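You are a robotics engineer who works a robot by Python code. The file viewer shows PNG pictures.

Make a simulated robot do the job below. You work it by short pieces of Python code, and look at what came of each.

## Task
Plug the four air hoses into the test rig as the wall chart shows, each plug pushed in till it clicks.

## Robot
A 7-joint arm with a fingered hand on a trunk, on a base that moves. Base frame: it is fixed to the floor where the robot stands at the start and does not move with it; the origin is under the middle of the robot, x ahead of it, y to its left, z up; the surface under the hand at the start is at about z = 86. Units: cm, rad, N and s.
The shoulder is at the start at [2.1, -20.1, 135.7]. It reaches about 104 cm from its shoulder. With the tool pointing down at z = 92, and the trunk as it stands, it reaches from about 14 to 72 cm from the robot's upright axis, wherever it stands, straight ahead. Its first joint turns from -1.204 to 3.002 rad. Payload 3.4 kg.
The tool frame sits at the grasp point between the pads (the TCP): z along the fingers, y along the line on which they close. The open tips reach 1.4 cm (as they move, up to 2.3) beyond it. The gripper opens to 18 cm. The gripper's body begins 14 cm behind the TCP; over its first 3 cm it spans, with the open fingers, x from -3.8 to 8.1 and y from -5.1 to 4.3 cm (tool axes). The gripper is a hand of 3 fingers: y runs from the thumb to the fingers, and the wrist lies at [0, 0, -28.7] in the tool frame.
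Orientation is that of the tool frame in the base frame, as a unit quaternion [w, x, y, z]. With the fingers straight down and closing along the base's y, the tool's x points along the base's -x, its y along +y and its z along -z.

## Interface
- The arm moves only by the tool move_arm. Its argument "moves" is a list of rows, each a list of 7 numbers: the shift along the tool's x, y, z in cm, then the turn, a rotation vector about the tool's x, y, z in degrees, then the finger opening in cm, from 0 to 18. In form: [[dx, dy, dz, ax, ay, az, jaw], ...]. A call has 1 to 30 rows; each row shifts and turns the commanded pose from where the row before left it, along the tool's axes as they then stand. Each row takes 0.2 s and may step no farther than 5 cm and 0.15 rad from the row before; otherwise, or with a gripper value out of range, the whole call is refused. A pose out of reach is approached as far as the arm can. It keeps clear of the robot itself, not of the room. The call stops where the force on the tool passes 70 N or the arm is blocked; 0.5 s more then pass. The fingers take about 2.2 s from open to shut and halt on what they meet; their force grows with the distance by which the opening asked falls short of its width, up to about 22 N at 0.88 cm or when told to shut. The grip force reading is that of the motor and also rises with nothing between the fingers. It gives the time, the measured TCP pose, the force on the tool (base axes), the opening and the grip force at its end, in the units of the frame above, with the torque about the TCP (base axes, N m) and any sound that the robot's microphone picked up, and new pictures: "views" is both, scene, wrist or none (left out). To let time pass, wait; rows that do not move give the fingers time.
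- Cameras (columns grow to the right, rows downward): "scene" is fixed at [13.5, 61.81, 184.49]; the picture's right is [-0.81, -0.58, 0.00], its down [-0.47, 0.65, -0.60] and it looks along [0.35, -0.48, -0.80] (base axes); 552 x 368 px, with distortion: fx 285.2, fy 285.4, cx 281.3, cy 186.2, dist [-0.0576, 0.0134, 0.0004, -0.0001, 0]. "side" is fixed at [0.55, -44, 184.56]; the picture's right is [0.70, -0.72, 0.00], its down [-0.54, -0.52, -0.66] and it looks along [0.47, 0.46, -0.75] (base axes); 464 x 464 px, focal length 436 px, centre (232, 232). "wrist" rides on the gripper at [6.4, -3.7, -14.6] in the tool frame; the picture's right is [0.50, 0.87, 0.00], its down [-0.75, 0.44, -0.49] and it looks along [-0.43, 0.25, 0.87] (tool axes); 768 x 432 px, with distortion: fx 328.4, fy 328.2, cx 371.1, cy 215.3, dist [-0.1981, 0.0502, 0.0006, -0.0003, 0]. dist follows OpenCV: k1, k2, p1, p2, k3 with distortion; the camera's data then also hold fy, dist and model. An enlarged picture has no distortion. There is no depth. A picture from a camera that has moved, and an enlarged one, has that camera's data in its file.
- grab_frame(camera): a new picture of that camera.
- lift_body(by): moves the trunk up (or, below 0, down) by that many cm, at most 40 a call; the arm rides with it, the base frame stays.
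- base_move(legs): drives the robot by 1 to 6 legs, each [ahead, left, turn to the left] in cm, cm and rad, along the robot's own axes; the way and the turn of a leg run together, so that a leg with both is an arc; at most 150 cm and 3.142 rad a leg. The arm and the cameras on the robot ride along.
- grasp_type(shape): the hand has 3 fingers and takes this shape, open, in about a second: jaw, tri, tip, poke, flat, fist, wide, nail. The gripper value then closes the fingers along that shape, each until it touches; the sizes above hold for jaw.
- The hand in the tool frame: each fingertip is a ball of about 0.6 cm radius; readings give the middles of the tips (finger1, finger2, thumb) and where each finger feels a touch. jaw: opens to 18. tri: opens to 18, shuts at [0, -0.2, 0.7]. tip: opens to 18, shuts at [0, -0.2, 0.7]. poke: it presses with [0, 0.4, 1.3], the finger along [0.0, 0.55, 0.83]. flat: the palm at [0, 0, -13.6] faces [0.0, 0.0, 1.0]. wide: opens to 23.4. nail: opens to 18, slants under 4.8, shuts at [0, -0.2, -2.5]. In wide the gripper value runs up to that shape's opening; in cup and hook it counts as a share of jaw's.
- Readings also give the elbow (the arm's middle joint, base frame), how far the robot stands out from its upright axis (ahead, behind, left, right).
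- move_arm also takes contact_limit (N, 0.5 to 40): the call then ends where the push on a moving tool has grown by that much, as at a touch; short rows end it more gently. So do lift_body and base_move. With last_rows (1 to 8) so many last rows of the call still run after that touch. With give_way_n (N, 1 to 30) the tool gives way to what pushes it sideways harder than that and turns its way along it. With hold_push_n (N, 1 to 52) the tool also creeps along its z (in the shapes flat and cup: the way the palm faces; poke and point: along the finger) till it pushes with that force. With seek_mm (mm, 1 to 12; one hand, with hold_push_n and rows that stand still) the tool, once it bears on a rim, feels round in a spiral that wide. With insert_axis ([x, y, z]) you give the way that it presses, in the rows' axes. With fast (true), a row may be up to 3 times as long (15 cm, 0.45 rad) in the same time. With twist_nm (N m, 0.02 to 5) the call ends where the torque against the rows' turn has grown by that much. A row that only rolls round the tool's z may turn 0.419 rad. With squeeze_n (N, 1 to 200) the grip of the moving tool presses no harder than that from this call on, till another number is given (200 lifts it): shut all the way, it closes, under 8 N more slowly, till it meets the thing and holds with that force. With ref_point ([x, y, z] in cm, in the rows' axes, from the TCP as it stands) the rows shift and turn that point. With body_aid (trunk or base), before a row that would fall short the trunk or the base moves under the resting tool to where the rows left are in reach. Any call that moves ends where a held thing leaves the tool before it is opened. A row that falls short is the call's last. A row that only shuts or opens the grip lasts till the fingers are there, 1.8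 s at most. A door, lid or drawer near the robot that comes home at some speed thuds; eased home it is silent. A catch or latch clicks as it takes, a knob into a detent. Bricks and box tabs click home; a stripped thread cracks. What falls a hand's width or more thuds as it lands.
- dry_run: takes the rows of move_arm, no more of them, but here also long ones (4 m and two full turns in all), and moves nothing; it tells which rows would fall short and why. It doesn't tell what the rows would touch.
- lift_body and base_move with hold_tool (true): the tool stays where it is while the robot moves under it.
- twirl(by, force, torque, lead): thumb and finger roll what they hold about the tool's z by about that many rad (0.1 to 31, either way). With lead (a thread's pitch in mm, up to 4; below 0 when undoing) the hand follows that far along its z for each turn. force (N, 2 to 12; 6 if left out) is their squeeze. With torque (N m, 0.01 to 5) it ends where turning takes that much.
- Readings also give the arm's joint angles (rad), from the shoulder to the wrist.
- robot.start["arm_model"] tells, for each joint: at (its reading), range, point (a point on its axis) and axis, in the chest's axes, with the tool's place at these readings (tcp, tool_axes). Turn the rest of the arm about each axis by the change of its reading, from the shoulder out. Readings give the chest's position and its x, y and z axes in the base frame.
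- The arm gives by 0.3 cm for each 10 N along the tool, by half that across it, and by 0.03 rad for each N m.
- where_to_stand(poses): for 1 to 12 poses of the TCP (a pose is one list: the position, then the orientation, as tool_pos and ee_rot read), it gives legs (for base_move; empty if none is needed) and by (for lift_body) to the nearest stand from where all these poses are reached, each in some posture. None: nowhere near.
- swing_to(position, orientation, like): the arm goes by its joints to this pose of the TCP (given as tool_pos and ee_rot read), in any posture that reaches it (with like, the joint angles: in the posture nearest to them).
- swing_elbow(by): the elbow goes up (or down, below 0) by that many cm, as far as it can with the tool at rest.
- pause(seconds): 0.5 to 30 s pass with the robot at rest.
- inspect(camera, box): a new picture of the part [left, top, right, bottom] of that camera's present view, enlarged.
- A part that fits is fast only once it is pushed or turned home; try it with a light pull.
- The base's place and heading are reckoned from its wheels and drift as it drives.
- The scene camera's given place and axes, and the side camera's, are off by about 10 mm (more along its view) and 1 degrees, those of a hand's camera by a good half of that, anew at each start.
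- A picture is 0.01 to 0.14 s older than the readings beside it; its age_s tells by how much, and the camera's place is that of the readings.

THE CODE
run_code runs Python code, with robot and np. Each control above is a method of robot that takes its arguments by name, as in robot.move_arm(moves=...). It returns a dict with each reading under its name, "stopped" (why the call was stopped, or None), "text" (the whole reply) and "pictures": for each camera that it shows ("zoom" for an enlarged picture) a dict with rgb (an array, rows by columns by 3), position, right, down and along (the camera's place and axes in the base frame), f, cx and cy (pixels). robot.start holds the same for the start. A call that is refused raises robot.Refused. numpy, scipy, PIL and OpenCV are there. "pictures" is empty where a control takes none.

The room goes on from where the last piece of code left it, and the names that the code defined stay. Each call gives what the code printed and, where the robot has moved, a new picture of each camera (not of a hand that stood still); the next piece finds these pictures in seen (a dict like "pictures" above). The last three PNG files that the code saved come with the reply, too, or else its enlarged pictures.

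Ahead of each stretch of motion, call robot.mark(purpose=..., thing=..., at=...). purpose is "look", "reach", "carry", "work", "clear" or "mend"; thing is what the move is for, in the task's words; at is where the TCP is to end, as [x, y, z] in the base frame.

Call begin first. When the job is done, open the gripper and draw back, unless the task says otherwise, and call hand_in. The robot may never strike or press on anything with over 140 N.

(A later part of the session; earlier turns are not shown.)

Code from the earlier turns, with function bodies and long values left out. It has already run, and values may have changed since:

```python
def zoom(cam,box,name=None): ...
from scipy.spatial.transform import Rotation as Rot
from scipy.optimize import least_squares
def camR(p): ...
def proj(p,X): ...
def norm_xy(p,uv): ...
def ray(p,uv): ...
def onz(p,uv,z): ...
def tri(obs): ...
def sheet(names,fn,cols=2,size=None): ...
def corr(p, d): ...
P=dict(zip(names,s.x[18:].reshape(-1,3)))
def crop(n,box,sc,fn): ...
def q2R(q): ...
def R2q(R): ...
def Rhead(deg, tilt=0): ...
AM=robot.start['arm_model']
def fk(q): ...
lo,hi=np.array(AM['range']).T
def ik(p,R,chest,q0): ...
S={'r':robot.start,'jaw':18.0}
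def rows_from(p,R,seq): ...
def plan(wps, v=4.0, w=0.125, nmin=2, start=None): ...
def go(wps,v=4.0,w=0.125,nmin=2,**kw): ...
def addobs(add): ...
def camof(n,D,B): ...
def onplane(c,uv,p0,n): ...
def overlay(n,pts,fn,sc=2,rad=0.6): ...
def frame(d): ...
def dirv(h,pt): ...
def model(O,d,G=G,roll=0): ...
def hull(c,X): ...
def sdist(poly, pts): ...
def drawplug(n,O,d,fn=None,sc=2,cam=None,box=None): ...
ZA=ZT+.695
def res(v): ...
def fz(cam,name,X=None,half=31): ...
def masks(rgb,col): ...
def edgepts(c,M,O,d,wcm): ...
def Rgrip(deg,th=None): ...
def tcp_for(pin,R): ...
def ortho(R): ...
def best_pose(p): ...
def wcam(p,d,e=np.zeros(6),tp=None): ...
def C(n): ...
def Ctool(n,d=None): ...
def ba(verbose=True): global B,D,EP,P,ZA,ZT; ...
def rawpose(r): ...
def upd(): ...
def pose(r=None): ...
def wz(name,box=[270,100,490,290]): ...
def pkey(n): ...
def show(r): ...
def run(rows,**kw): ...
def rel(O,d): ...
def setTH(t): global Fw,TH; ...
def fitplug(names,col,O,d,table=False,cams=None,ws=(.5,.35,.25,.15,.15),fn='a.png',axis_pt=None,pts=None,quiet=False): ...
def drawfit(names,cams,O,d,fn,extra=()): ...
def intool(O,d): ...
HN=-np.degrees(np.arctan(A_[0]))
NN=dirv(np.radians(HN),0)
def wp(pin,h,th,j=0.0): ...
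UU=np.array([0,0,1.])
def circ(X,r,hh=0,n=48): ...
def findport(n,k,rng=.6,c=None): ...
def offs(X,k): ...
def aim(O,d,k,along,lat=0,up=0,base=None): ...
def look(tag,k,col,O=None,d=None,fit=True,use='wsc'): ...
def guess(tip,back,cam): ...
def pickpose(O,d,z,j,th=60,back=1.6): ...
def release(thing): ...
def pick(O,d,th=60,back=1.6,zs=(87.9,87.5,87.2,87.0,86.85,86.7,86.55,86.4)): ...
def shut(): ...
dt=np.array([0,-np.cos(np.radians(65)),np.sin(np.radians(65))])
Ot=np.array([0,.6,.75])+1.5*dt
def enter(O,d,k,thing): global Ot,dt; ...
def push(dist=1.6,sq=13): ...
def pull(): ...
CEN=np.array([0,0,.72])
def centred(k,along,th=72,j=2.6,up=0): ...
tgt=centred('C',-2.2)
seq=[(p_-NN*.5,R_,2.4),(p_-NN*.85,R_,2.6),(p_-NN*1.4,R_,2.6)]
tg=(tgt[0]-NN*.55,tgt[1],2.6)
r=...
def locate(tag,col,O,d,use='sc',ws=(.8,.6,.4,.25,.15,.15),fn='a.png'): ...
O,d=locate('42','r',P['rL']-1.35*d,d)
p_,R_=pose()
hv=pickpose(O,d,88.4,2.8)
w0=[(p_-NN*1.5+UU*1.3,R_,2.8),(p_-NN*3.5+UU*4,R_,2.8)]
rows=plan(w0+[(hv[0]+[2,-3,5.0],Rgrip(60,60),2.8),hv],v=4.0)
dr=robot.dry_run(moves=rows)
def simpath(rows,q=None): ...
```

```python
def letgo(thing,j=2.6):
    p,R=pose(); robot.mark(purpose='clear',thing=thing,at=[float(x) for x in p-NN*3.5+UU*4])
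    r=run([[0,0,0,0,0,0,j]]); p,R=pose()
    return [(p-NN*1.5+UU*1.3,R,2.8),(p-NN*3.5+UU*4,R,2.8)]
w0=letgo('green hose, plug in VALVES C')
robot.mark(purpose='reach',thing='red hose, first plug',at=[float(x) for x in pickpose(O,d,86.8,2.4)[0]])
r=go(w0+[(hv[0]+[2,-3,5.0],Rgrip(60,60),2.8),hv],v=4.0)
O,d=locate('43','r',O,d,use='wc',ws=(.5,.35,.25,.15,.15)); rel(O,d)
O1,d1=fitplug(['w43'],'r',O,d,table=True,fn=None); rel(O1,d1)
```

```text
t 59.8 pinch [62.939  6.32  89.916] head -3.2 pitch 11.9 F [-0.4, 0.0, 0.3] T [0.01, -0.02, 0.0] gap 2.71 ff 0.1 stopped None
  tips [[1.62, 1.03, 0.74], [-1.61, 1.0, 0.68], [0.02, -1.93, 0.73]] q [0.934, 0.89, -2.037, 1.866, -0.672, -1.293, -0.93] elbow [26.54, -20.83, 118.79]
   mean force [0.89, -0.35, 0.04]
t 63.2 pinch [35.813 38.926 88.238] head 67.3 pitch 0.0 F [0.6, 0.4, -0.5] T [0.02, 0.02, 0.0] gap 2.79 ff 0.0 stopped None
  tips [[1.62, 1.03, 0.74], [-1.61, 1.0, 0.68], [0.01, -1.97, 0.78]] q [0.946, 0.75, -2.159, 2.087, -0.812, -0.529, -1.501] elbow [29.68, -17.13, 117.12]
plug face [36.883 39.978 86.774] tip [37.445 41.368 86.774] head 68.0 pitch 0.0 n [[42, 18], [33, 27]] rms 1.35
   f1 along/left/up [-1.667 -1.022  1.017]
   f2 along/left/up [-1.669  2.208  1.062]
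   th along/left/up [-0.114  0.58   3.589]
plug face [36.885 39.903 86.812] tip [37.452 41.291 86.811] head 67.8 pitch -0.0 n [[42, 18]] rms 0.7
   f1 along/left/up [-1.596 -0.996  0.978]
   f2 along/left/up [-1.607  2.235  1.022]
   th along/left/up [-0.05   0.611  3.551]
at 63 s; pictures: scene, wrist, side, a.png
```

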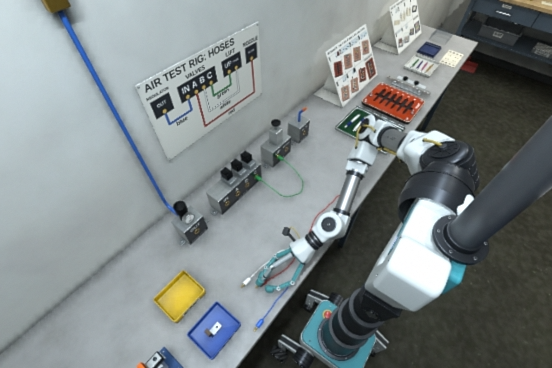

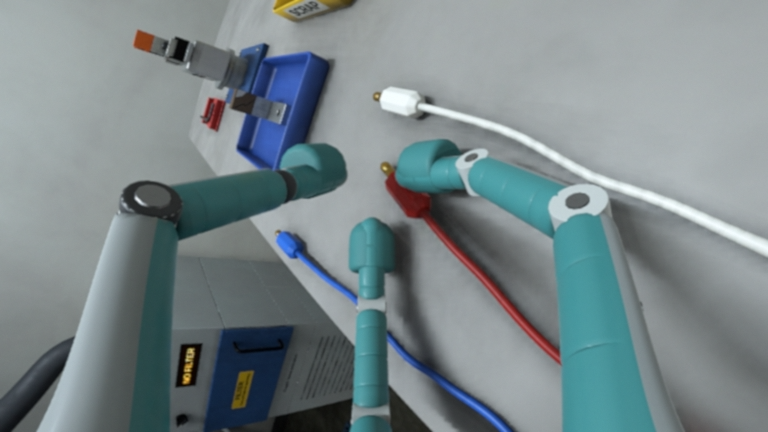

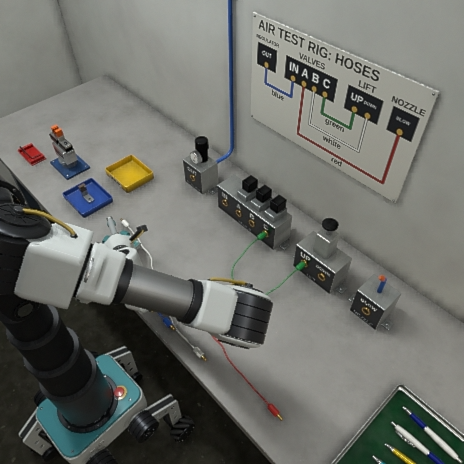

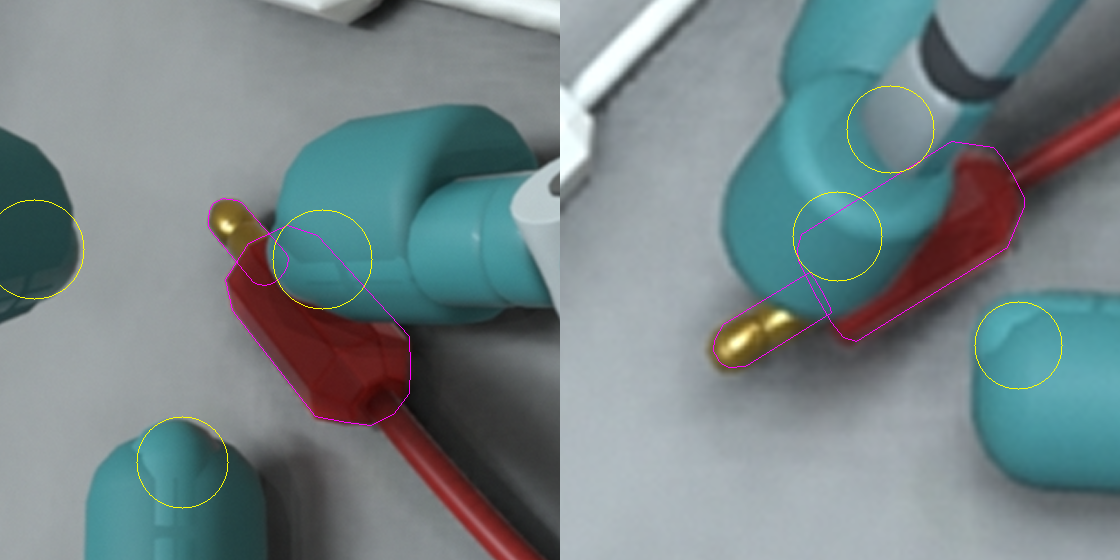

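```python
def pick_and_shut(O,d,col,tag,**kw):
    r=pick(O,d,**kw)
    wz('w'+tag); O1,d1=fitplug(['w'+tag],col,O,d,table=True,fn='b.png'); rel(O1,d1)
    p_,R_=pose(); e=np.mean([p_+R_@np.array(t) for t in r['fingertips'][:2]],0)-O1
    ok=abs(e@frame(d1)[1])<.28 and e[2]<.17 and -2.0<e@d1<-1.25 and r['stopped']
    if ok:
        r=shut(); ok=all(t is not None for t in r.get('touch',[None]))
    print('ok',ok); return O1,d1,ok
O=np.array([36.88,39.96,ZA]); d=dirv(np.radians(67.5),0)
O1,d1,ok=pick_and_shut(O,d,'r','44',zs=(87.95,87.55,87.2,87.0,86.85,86.7,86.55,86.4))
```

```text
t 65.7 pinch [36.451 38.501 86.981] head 67.3 pitch 0.1 F [1.1, -1.2, 3.0] T [-0.02, -0.02, -0.02] gap 2.39 ff 0.1 stopped stopped in row 8: the force on the tool changed by as much as was asked; the commanded pose now lies on the row's line, as far along as the tool got
  tips [[1.64, 0.77, 0.76], [-1.63, 0.77, 0.67], [-0.02, -1.94, 0.66]] q [0.927, 0.754, -2.136, 2.037, -0.869, -0.485, -1.443] elbow [29.3, -17.34, 116.51]
   touch [[2.26, 1.71, 0.84], [-2.25, 1.7, 0.73], None]
plug face [37.053 39.937 86.812] tip [37.633 41.321 86.811] head 67.3 pitch -0.0 n [[63, 16]] rms 0.84
   f1 along/left/up [-1.682 -1.639 -0.069]
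   f2 along/left/up [-1.763  1.631 -0.027]
   th along/left/up [-0.418  0.024  2.328]
t 67.0 pinch [36.522 38.474 86.859] head 67.4 pitch 0.1 F [0.4, -0.5, 1.4] T [0.01, 0.01, -0.01] gap 0.59 ff 3.7 stopped None
  tips [[1.1, 0.44, 0.66], [-1.17, 0.57, 0.71], [0.02, -0.65, 0.7]] q [0.915, 0.759, -2.122, 2.035, -0.864, -0.476, -1.456] elbow [28.7, -17.39, 116.34]
   mean force [0.1, 0.17, 0.84]
   touch [[0.68, 0.46, 0.68], [-0.74, 0.63, 0.78], [-0.08, -0.24, 0.92]]
ok True
at 67 s; pictures: scene, wrist, side, b.png
```

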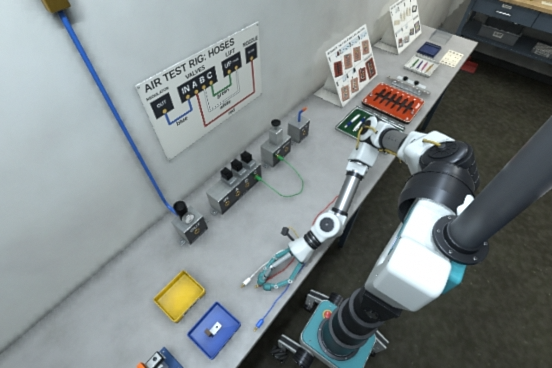

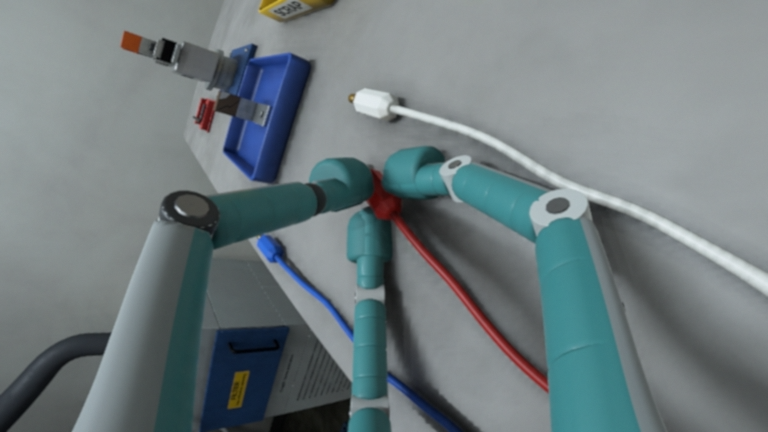

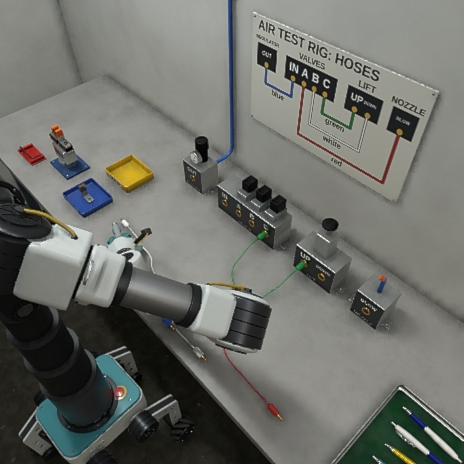

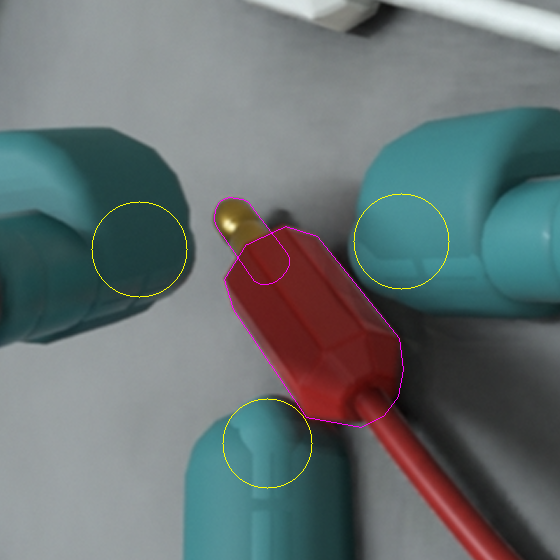

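```python
def setguess(th=63,back=1.65):
    global Ot,dt
    dt=np.array([0,-np.cos(np.radians(th)),np.sin(np.radians(th))]); Ot=np.array([0,.62,.72])+back*dt
w=wp(P['A']-NN*5.6+[0,0,.1],HN,63)
robot.mark(purpose='carry',thing='red hose, first plug to VALVES A',at=[float(x) for x in w[0]])
p_,R_=pose()
rows=plan([(p_+[0.3,0,3],R_,0.0),wp([47,30,95],30,60),wp(P['A']-NN*8+[0,1,1.3],2,62),w],v=3.0,w=.11)
dr=robot.dry_run(moves=rows); print(len(rows),dr['text'])
if 'every row is in reach' in dr:
    r=run(rows,squeeze_n=6); setguess()
    O3,d3=look('45','A','r'); print(intool(O3,d3))
```

```text
16 every row is in reach
fingertips at the last pose, as now bent (base frame): [[59.7, 16.5, 90.6], [59.8, 18.7, 90.5], [60.2, 17.5, 91.6]]
t 70.8 pinch [59.824 17.562 90.535] head -3.1 pitch 2.9 F [-1.0, -0.1, -1.1] T [-0.01, 0.02, 0.01] gap 0.59 ff 5.6 stopped None
  tips [[0.96, 0.57, 0.7], [-1.21, 0.66, 0.65], [0.03, -0.35, 0.54]] q [0.843, 0.695, -1.878, 2.005, -0.435, -1.47, -1.215] elbow [28.9, -15.33, 113.96]
   touch [[0.59, 0.65, 0.74], [-0.77, 0.65, 0.64], [-0.03, 0.02, 0.9]]
expected tip [-2.518 -0.052 -0.115]
plug face [61.488 17.599 90.411] tip [62.987 17.543 90.418] head -2.1 pitch 0.3 n [[15, 0], [18, 25], [18, 21]] rms 0.95
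fitted tip [-2.426  0.098 -0.135] face [-3.926  0.08  -0.142]
   f1 along/left/up [-1.753 -1.058  0.094]
   f2 along/left/up [-1.804  1.113  0.034]
   th along/left/up [-1.458 -0.131  0.983]
(array([-0.126, -0.145,  2.284]), array([-0.016, -0.459,  0.888]))
at 71 s; pictures: scene, wrist, side, a.png
```

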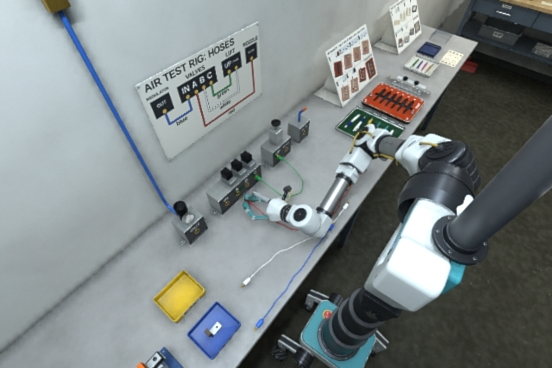

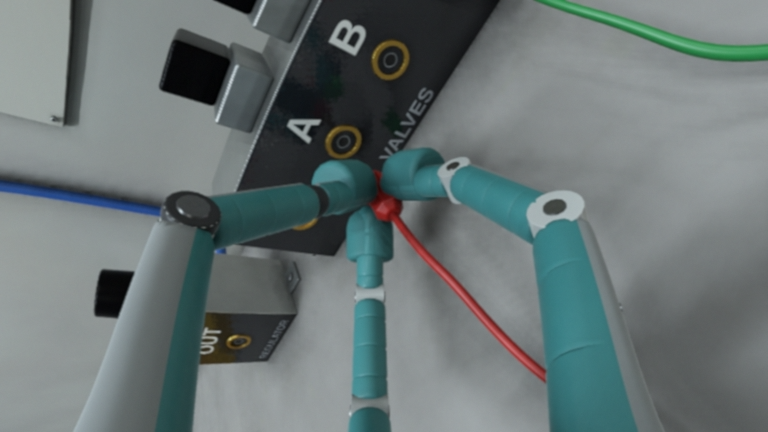

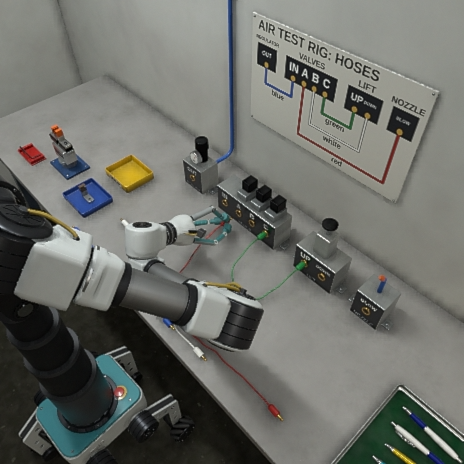

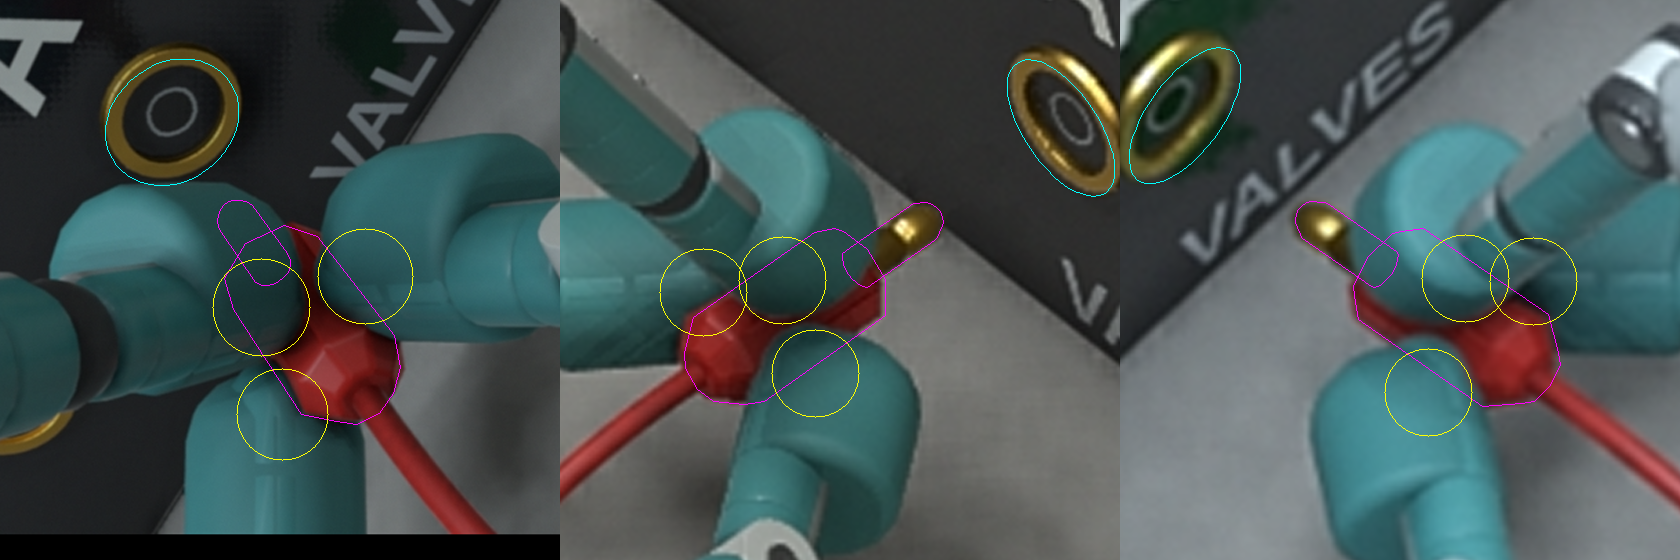

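```python
def enter(O,d,k,thing):
    global Ot,dt
    robot.mark(purpose='work',thing=thing,at=[float(x) for x in aim(O,d,k,1.5)[0]])
    p_,R_=pose(); Ot,dt=intool(O,d)
    a=aim(O,d,k,-1.3); mid=((p_+a[0])/2,ortho(R_+a[1]),0.0)
    seq=[mid]+[aim(O,d,k,s_) for s_ in [-1.3,-.8,-.4,-.1,.2,.5,.8,1.1,1.3]]
    r=run(rows_from(p_,R_,seq),contact_limit=7)
    p,R=pose(); e=offs(p+R@(Ot+1.5*dt),k); print('tip now',e); return r,e
def reseat(k,along=-1.95):
    p_,R_=pose(); wind=-np.array(S['r']['contact_force'])@NN/16.
    rows=[[0,0,0,0,0,0,2.5]]; S['jaw']=2.5
    rows+=plan([centred(k,along,j=2.5)],v=.4,w=.07,start=(p_+NN*wind,R_))
    return run(rows)
r,e=enter(O3,d3,'A','red hose, plug into VALVES A')
if e[0]>.75 and r['contact_force'][0]>-7:
    r=reseat('A')
    O5,d5=look('46','A','r',O=P['A']-NN*.35,d=NN,fit=True)
else: O5,d5=look('46','A','r',fit=False)
```

```text
t 73.3 pinch [63.205 17.281 90.789] head -3.4 pitch 2.4 F [-5.9, -0.3, 0.8] T [-0.03, 0.01, 0.0] gap 0.6 ff 6.4 stopped None
  tips [[0.95, 0.72, 0.71], [-1.13, 0.75, 0.69], [0.04, -0.32, 0.58]] q [0.878, 0.684, -1.84, 1.946, -0.37, -1.405, -1.236] elbow [30.34, -14.74, 114.92]
   touch [[0.6, 0.61, 0.64], [-0.82, 0.69, 0.64], [0.07, 0.12, 0.82]]
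tip now [ 0.964 -0.037  0.09 ]
t 77.0 pinch [63.275 17.587 90.058] head -3.2 pitch 12.2 F [0.5, 0.4, 0.6] T [-0.02, 0.02, 0.02] gap 2.45 ff 0.0 stopped None
  tips [[1.7, 1.02, 0.79], [-1.62, 0.92, 0.72], [0.05, -1.9, 0.72]] q [0.813, 0.646, -1.88, 1.815, -0.609, -1.422, -1.11] elbow [29.1, -13.44, 112.83]
expected tip [1.15 0.   0.  ]
plug face [64.873 17.294 90.511] tip [66.369 17.208 90.562] head -3.3 pitch 2.0 n [[54, 0], [39, 2], [31, 0]] rms 0.87
fitted tip [ 0.969 -0.069  0.009] face [-0.53  -0.057 -0.042]
   f1 along/left/up [-1.762 -1.499 -0.906]
   f2 along/left/up [-1.801  1.821 -0.776]
   th along/left/up [-0.843  0.144  1.871]
at 77 s; pictures: scene, wrist, side, a.png
```

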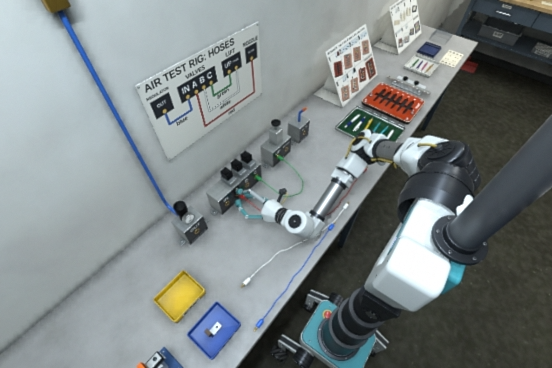

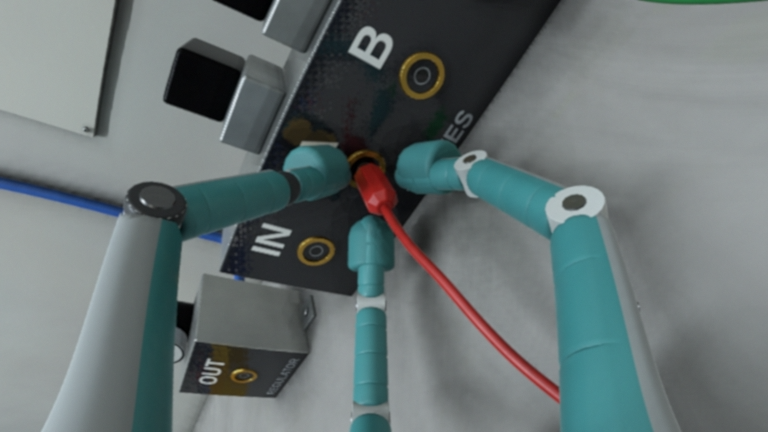

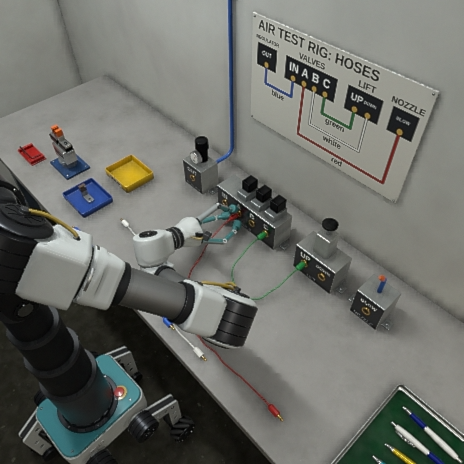

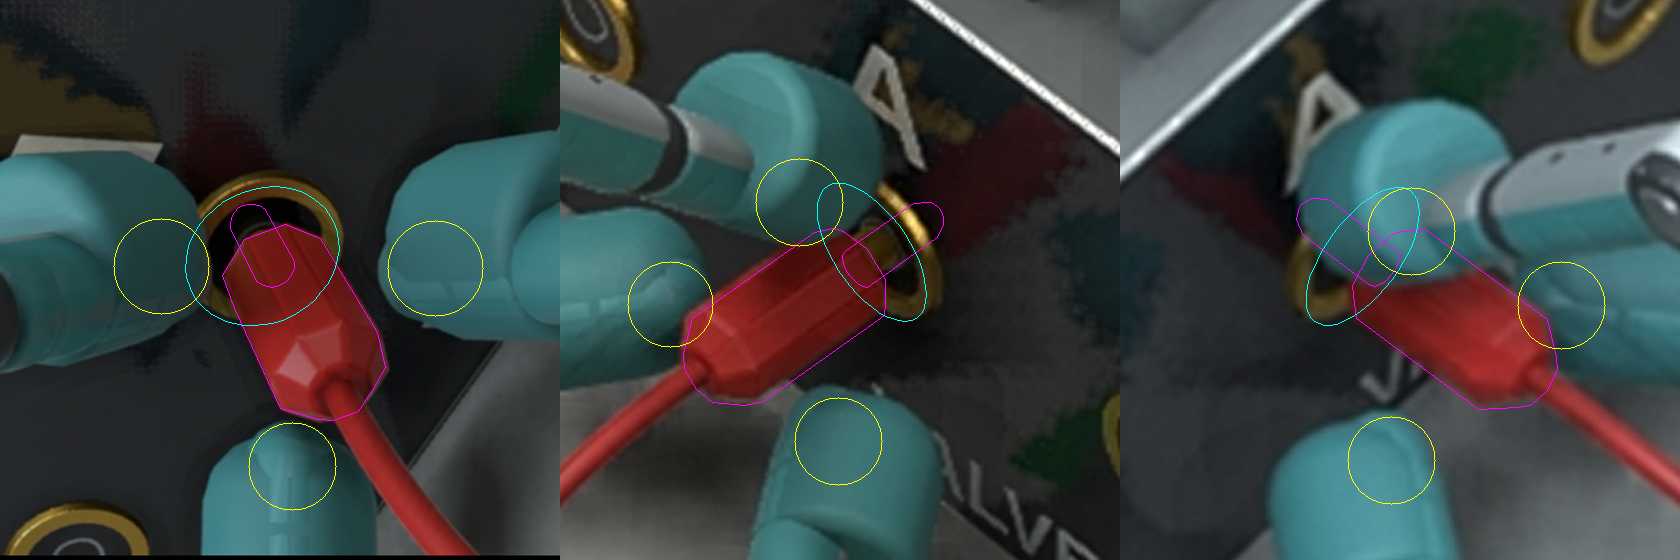

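```python
def home(k,O5,d5):
    p_,R_=pose(); cen=p_+R_@CEN; want=O5-1.6*d5+UU*.03; sh=want-cen; short=-offs(O5,k)[0]; print('shift',sh,'short',short)
    rows=(rows_from(p_,R_,[(p_+sh,R_,2.5)]) if np.linalg.norm(sh)>.15 else [])+[[0,0,0,0,0,0,0.]]
    r=run(rows,squeeze_n=15)
    if not all(t is not None for t in r.get('touch',[None])): return False
    r=push(short+1.0,15)
    if not r.get('heard'): return False
    r=pull(); return True
ok=home('A',O5,d5); print(ok)
O6,d6=look('47','A','r',O=P['A'],d=NN,fit=False)
```

```text
shift [-0.122 -0.192 -0.058] short 0.5304996232996608
t 78.4 pinch [63.328 17.371 90.041] head -3.2 pitch 12.3 F [1.6, 0.3, 0.1] T [0.03, -0.03, -0.03] gap 1.33 ff 15.0 stopped None
  tips [[0.96, 0.61, 0.79], [-0.9, 0.52, 0.73], [-0.01, -0.98, 0.54]] q [0.813, 0.651, -1.88, 1.815, -0.613, -1.421, -1.108] elbow [29.3, -13.7, 112.94]
   touch [[0.71, 0.45, 0.63], [-0.64, 0.42, 0.61], [0.03, -0.74, 0.68]]
t 80.1 pinch [64.05  17.331 90.034] head -3.0 pitch 12.2 F [-13.4, -0.2, 2.7] T [0.02, -0.1, -0.02] gap 1.33 ff 14.9 stopped None
  tips [[0.96, 0.61, 0.79], [-0.9, 0.52, 0.73], [0.05, -1.08, 0.62]] q [0.82, 0.648, -1.873, 1.796, -0.602, -1.396, -1.107] elbow [29.63, -13.45, 112.88]
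   touch [[0.67, 0.47, 0.57], [-0.66, 0.42, 0.56], [-0.03, -0.72, 0.68]]
   heard snap
t 81.1 pinch [63.816 17.251 89.996] head -3.1 pitch 12.2 F [4.2, 1.3, -1.2] T [0.0, 0.0, 0.02] gap 1.25 ff 9.1 stopped None
  tips [[0.88, 0.51, 0.65], [-0.97, 0.48, 0.64], [0.05, -1.17, 0.61]] q [0.813, 0.653, -1.871, 1.806, -0.611, -1.405, -1.108] elbow [29.35, -14.08, 113.15]
   touch [[0.71, 0.41, 0.63], [-0.74, 0.3, 0.6], [0.05, -0.83, 0.81]]
True
expected tip [1.5 0.  0. ]
at 81 s; pictures: scene, wrist, side, a.png
```

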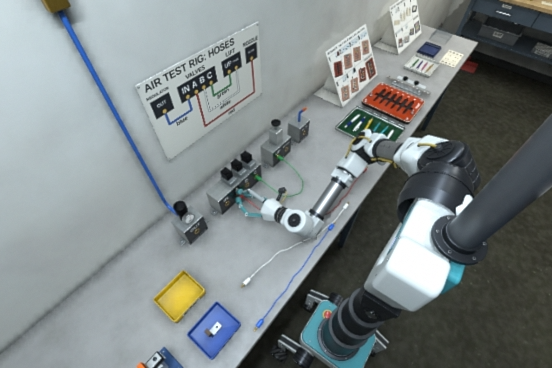

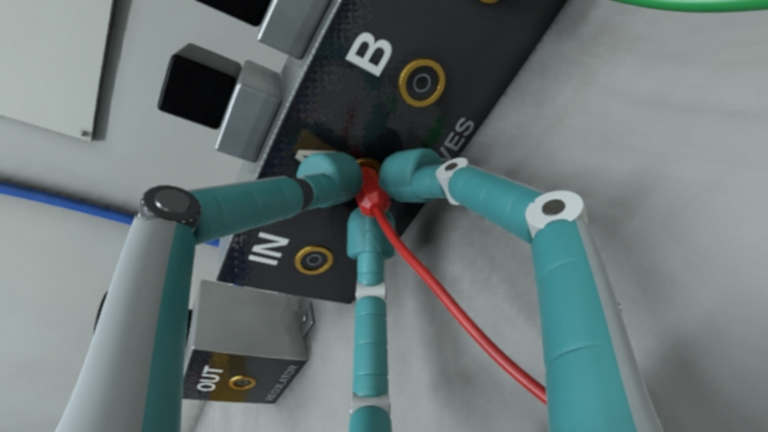

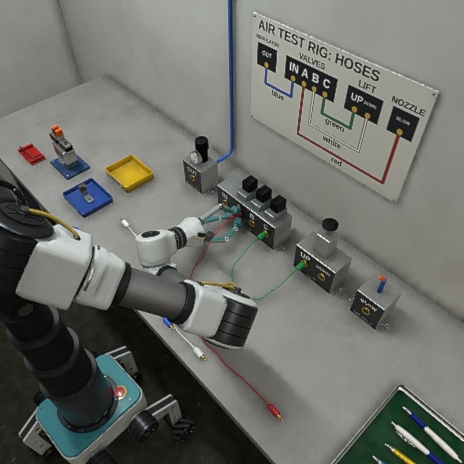

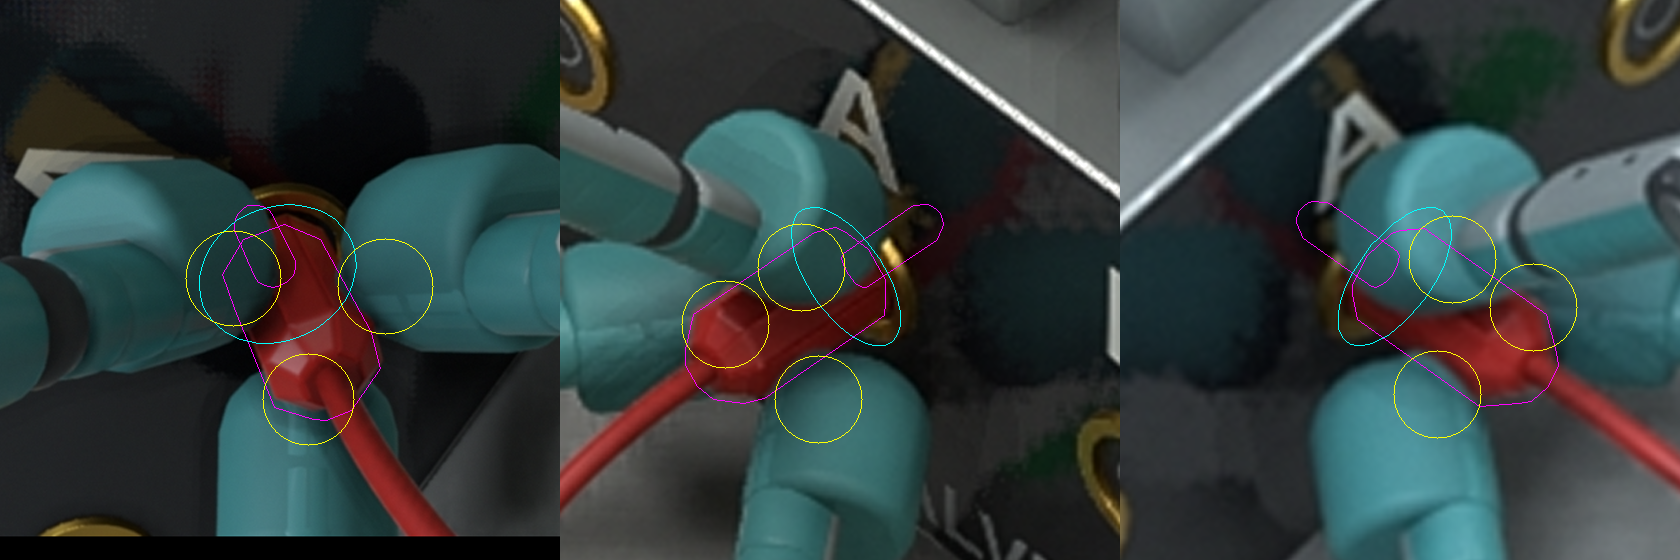

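```python
d=dirv(np.radians(-95),0); O,d=locate('48','r',P['rR']-1.35*d,d)
p_,R_=pose(); hv=pickpose(O,d,88.6,2.8); hh=np.degrees(np.arctan2(d[1],d[0]))
w0=[(p_-NN*1.5+UU*1.3,R_,2.8),(p_-NN*3.5+UU*4,R_,2.8)]
mid=[(np.array([50,-5,97.]),Rgrip(-45,60),2.8),(hv[0]+[1.5,0,4.0],Rgrip(hh+5,60),2.8)]
S['jaw']=2.8
rows=plan(w0+mid+[hv],v=4.0)
dr=robot.dry_run(moves=rows); print(len(rows),dr['text']); simpath(rows)
pp=pickpose(O,d,86.5,2.8); print(robot.dry_run(moves=rows+rows_from(hv[0],hv[1],[pp]))['text'])
```

```text
plug face [ 30.318 -28.319  86.813] tip [ 30.162 -29.811  86.812] head -96.0 pitch -0.0 n [[66, 34], [20, 11]] rms 0.68
18 every row is in reach
fingertips at the last pose, as now bent (base frame): [[29.2, -26.7, 88.8], [31.1, -26.9, 88.8], [30.0, -27.5, 90.3]]
0 [ 0.807  0.671 -1.876  1.844 -0.617 -1.415 -1.11 ] 0.0 elbow [ 28.838 -14.225 113.323] wrist [ 34.899  18.737 100.358]
3 [ 0.752  0.676 -1.808  2.068 -0.521 -1.728 -1.195] 0.0 elbow [ 27.671 -14.337 112.325] wrist [ 30.867  20.972 106.174]
6 [ 0.676  0.837 -1.667  2.22  -0.348 -1.931 -1.112] 0.0 elbow [ 23.748 -19.121 114.06 ] wrist [ 31.395  15.884 109.863]
9 [ 0.094  0.803 -0.929  2.236 -0.476 -1.957 -1.352] 0.0 elbow [ 10.962 -18.626 107.912] wrist [ 32.241  10.225 111.273]
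12 [-0.248  0.753 -0.487  2.222 -0.508 -1.957 -1.343] 0.0 elbow [  1.992 -17.945 107.25 ] wrist [ 31.311   2.706 110.272]
15 [-0.339  0.503 -0.184  2.1   -0.626 -1.957 -1.414] 0.0 elbow [ -1.938 -10.799 103.008] wrist [ 32.442  -1.614 107.968]
17 [-0.333  0.452 -0.188  1.988 -0.638 -1.939 -1.321] 0.0 elbow [ -2.024  -9.028 102.111] wrist [ 33.105  -1.746 103.977]
every row is in reach
fingertips at the last pose, as now bent (base frame): [[29.2, -26.7, 86.7], [31.1, -26.9, 86.7], [30.0, -27.5, 88.2]]
at 81 s; pictures: scene, wrist, side, a.png
```

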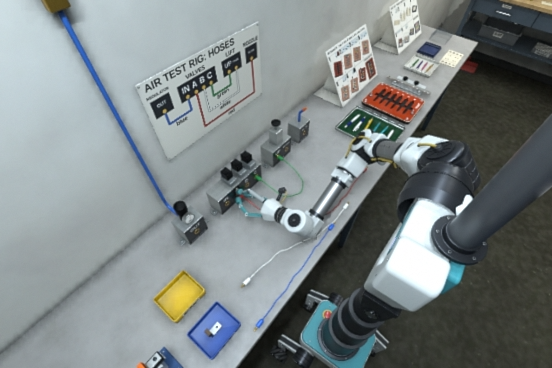

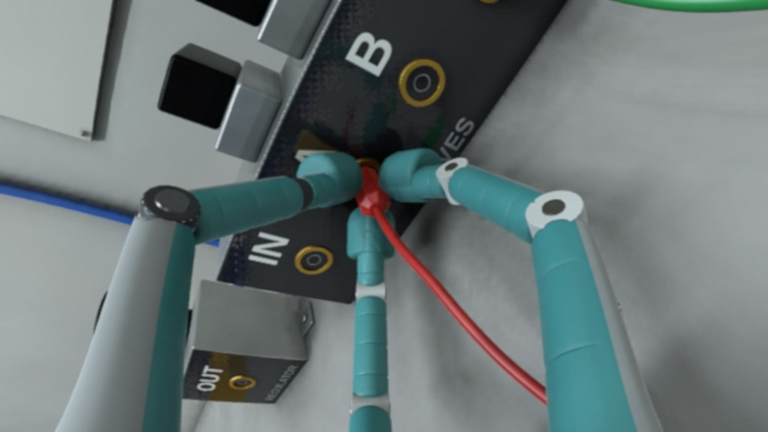

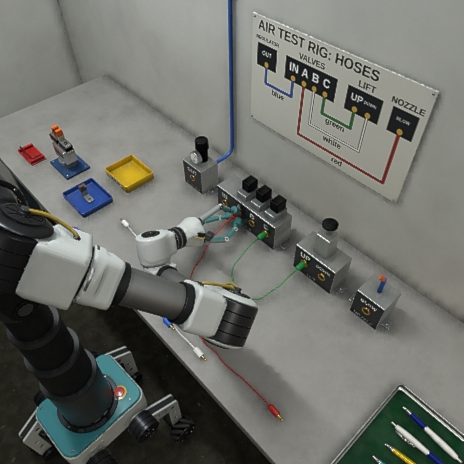

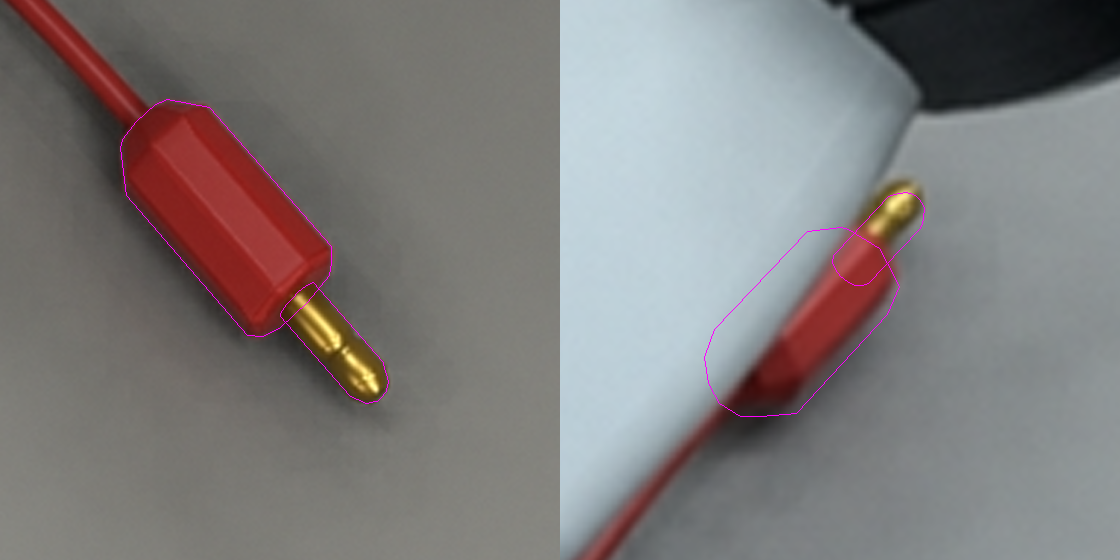

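```python
def scan(p,R,zs=(100,105,110,115,120,125,130,135,140,145)):
    ch=np.array(S['r']['chest position']); q=np.array(S['r']['joint angles']); out=[]
    sh=np.array(AM['point'][1])+ch; wr=p-R[:,2]*28.7
    for order in (sorted([z for z in zs if z>=115]),sorted([z for z in zs if z<115],reverse=True)):
        q=np.array(S['r']['joint angles'])
        for z in order:
            def f(q):
                pp,RR,pts=fk(q); return np.r_[pp+ch-p,30*Rot.from_matrix(RR@R.T).as_rotvec(),.3*(pts[3][2]+ch[2]-z)]
            s=least_squares(f,q); q=s.x; out.append((z,q.copy(),fk(q)[2][3]+ch,np.linalg.norm(s.fun)))
    for z,q,e,n in sorted(out,key=lambda t:t[0]): print(z,q,e,round(n,1),'' if np.all((q>lo)&(q<hi)) else 'LIMIT')
scan(*pickpose(O,d,86.8,2.4)[:2]); print(); scan(*centred('BLOW',-1.8)[:2])
```

```text
100 [-0.332  0.279 -0.069  1.92  -0.784 -1.791 -1.428] [ -2.659  -3.167 100.   ] 0.0 
105 [-0.31   0.631 -0.357  1.975 -0.449 -2.015 -1.097] [ -0.451 -14.529 105.   ] 0.0 LIMIT
110 [-0.211  0.87  -0.612  2.029 -0.165 -2.103 -0.807] [  3.456 -20.945 110.   ] 0.0 LIMIT
115 [-0.003  1.055 -0.932  2.08   0.096 -2.119 -0.537] [  8.216 -24.898 115.   ] 0.0 LIMIT
120 [ 0.396  1.174 -1.423  2.125  0.332 -2.076 -0.291] [ 13.66  -26.924 120.   ] 0.0 LIMIT
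125 [ 0.962  1.174 -2.074  2.16   0.542 -1.979 -0.069] [ 19.793 -27.037 125.   ] 0.0 
130 [ 1.404  1.031 -2.61   2.188  0.729 -1.821  0.137] [ 26.776 -24.766 130.   ] 0.0 LIMIT
135 [ 1.638  0.738 -2.985  2.21   0.907 -1.555  0.359] [ 35.291 -18.092 135.   ] 0.0 LIMIT
140 [ 1.704  0.32  -3.278  2.229  1.039 -1.152  0.59 ] [ 42.819  -5.088 137.858] 0.7 LIMIT
145 [ 1.725  0.324 -3.286  2.239  1.033 -1.138  0.583] [ 42.719  -5.247 138.599] 2.1 LIMIT

100 [-0.378  0.921  0.137  1.559 -3.016 -0.005  0.817] [  0.862 -23.589 113.695] 4.6 LIMIT
105 [-0.384  0.955  0.125  1.563 -3.036 -0.006  0.872] [  1.109 -24.326 114.695] 3.3 LIMIT
110 [-0.39   0.99   0.112  1.565 -3.032 -0.006  0.903] [  1.393 -25.043 115.731] 1.9 LIMIT
115 [-0.396  1.025  0.099  1.566 -3.021 -0.006  0.928] [  1.713 -25.738 116.808] 0.6 LIMIT
120 [-0.334  1.154 -0.169  1.417 -2.093 -0.235  0.145] [  4.067 -27.624 120.   ] 0.0 
125 [-0.016  1.333 -0.76   1.392 -1.67  -0.477 -0.037] [  8.497 -29.509 125.   ] 0.0 
130 [ 1.11   1.365 -2.166  1.394 -1.395 -0.73  -0.021] [ 14.912 -29.73  130.   ] 0.0 
135 [ 1.659  0.959 -3.238  1.425 -0.978 -1.159  0.192] [ 28.382 -24.251 135.   ] 0.0 LIMIT
140 [ 1.682  0.876 -3.35   1.452 -0.907 -1.215  0.244] [ 30.674 -22.544 135.804] 1.4 LIMIT
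145 [ 1.709  0.872 -3.37   1.47  -0.908 -1.203  0.244] [ 30.739 -22.488 136.495] 2.7 LIMIT
at 81 s; pictures: none, as the robot has not moved
```

```python
def mids(): return [(np.array([52,-8,97.]),Rgrip(-25,52),2.8),(np.array([37,-25,95.]),Rgrip(-75,52),2.8),(hv[0]+[.5,0,2.2],Rgrip(hh+2,58),2.8)]
rows=plan(w0+mids()+[hv],v=4.0); dr=robot.dry_run(moves=rows); print(len(rows),dr['text']); simpath(rows)
if 'every row is in reach' in dr:
    w0=letgo('red hose, plug in VALVES A')
    robot.mark(purpose='reach',thing='red hose, second plug',at=[float(x) for x in pickpose(O,d,86.8,2.4)[0]])
    r=go(w0+mids()+[hv],v=4.0)
    O,d=locate('49','r',O,d,use='w',ws=(.6,.5,.35,.25,.15,.15)); rel(O,d)
```

```text
22 every row is in reach
fingertips at the last pose, as now bent (base frame): [[29.3, -26.7, 88.8], [31.1, -26.9, 88.8], [30.1, -27.6, 90.3]]
0 [ 0.807  0.67  -1.876  1.842 -0.617 -1.413 -1.109] 0.0 elbow [ 28.852 -14.202 113.315] wrist [ 34.957  18.734 100.305]
3 [ 0.795  0.743 -1.842  2.093 -0.524 -1.588 -1.207] 0.0 elbow [ 27.489 -16.444 114.272] wrist [ 31.287  18.501 106.585]
6 [ 0.799  1.03  -1.785  2.284 -0.359 -1.548 -1.176] 0.0 elbow [ 22.013 -24.03  120.053] wrist [ 31.153   9.757 111.341]
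9 [ 0.818  1.299 -1.74   2.371 -0.166 -1.442 -1.132] 0.0 elbow [ 15.73  -28.846 126.726] wrist [ 31.413   1.452 114.686]
12 [ 0.776  1.362 -1.725  2.389 -0.06  -1.63  -0.917] 0.0 elbow [ 13.758 -29.6   127.998] wrist [ 30.61   -0.599 114.275]
15 [ 0.743  1.405 -1.706  2.384  0.109 -1.776 -0.682] 0.0 elbow [ 12.45  -30.033 128.963] wrist [ 30.612  -2.733 113.297]
18 [ 0.863  1.349 -1.861  2.345  0.338 -1.957 -0.369] 0.0 elbow [ 14.45  -29.477 128.106] wrist [ 31.49   -2.583 110.317]
21 [ 1.2    1.164 -2.315  2.217  0.621 -1.953 -0.004] 0.0 elbow [ 21.776 -27.018 127.925] wrist [ 33.109  -1.745 103.976]
t 82.7 pinch [63.734 17.15  89.971] head -3.2 pitch 12.2 F [0.0, -0.3, 1.0] T [0.02, -0.01, 0.01] gap 2.56 ff 0.1 stopped None
  tips [[1.62, 0.94, 0.76], [-1.81, 0.94, 0.67], [0.04, -1.86, 0.7]] q [0.813, 0.653, -1.871, 1.806, -0.609, -1.407, -1.11] elbow [29.35, -14.08, 113.15]
   mean force [1.13, 0.34, -0.52]
t 87.6 pinch [ 30.39  -26.693  88.932] head -96.0 pitch -0.1 F [-0.2, -0.1, 0.6] T [-0.01, 0.0, -0.01] gap 2.66 ff 0.0 stopped None
  tips [[1.66, 0.97, 0.63], [-1.81, 0.94, 0.67], [0.05, -1.99, 0.67]] q [1.075, 1.19, -2.154, 2.238, 0.588, -2.025, -0.038] elbow [20.15, -27.46, 126.08]
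plug face [ 30.318 -28.232  86.812] tip [ 30.165 -29.724  86.812] head -95.8 pitch 0.0 n [[50, 18]] rms 0.54
   f1 along/left/up [-1.882 -1.743  1.773]
   f2 along/left/up [-1.823  1.726  1.781]
   th along/left/up [-0.359 -0.139  4.315]
at 88 s; pictures: scene, wrist, side, a.png
```

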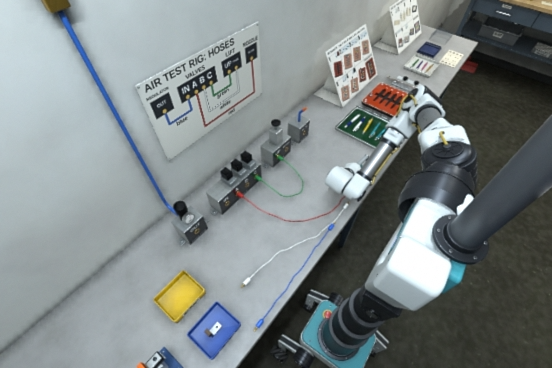

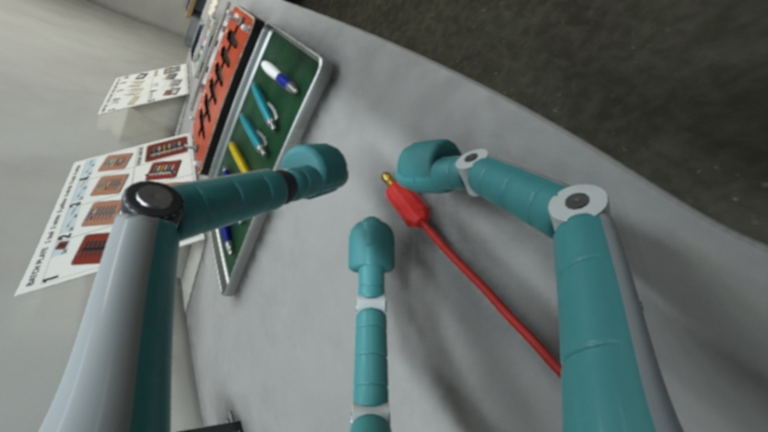

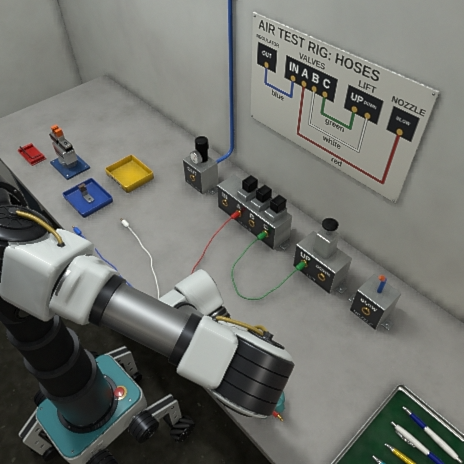

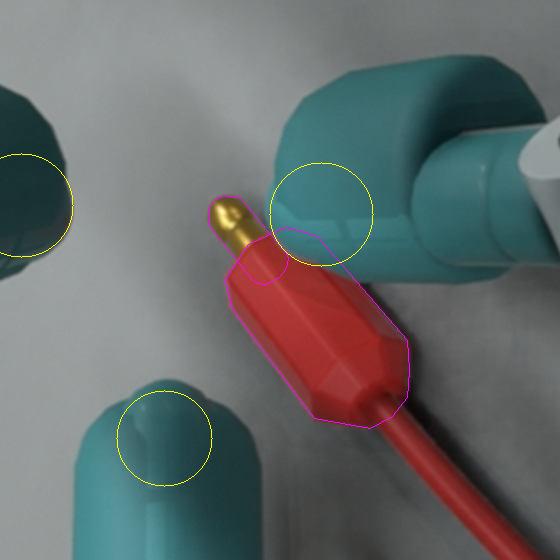

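```python
O=np.array([30.32,-28.26,ZA])
O1,d1,ok=pick_and_shut(O,d,'r','50',zs=(88.15,87.65,87.25,87.0,86.85,86.7,86.55,86.4))
```

```text
t 89.8 pinch [ 30.445 -26.876  87.02 ] head -96.0 pitch 0.0 F [-0.7, -0.8, 2.5] T [-0.06, 0.02, 0.01] gap 2.33 ff 0.1 stopped stopped in row 8: the force on the tool changed by as much as was asked; the commanded pose now lies on the row's line, as far along as the tool got
  tips [[1.56, 0.75, 0.74], [-1.64, 0.9, 0.66], [-0.06, -1.87, 0.75]] q [1.042, 1.164, -2.155, 2.185, 0.576, -1.991, -0.026] elbow [20.86, -27.07, 125.16]
   touch [[2.31, 1.67, 0.85], [-2.29, 1.69, 0.72], None]
plug face [ 30.313 -28.176  86.812] tip [ 30.208 -29.672  86.812] head -94.0 pitch -0.0 n [[57, 16]] rms 0.64
   f1 along/left/up [-1.492 -1.514 -0.007]
   f2 along/left/up [-1.527  1.69  -0.09 ]
   th along/left/up [-0.121  0.055  2.261]
t 91.0 pinch [ 30.389 -27.051  86.766] head -96.0 pitch -0.0 F [0.7, 0.2, 0.5] T [-0.04, -0.02, 0.0] gap 0.83 ff 4.0 stopped None
  tips [[1.2, 0.56, 0.67], [-1.19, 0.58, 0.75], [-0.04, -0.73, 0.66]] q [1.04, 1.162, -2.155, 2.18, 0.574, -1.988, -0.024] elbow [20.76, -26.93, 125.16]
   mean force [-0.02, 0.26, 1.48]
   touch [[0.72, 0.62, 0.75], [-0.72, 0.57, 0.74], [0.01, -0.26, 0.94]]
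ok True
at 91 s; pictures: scene, wrist, side, b.png
```

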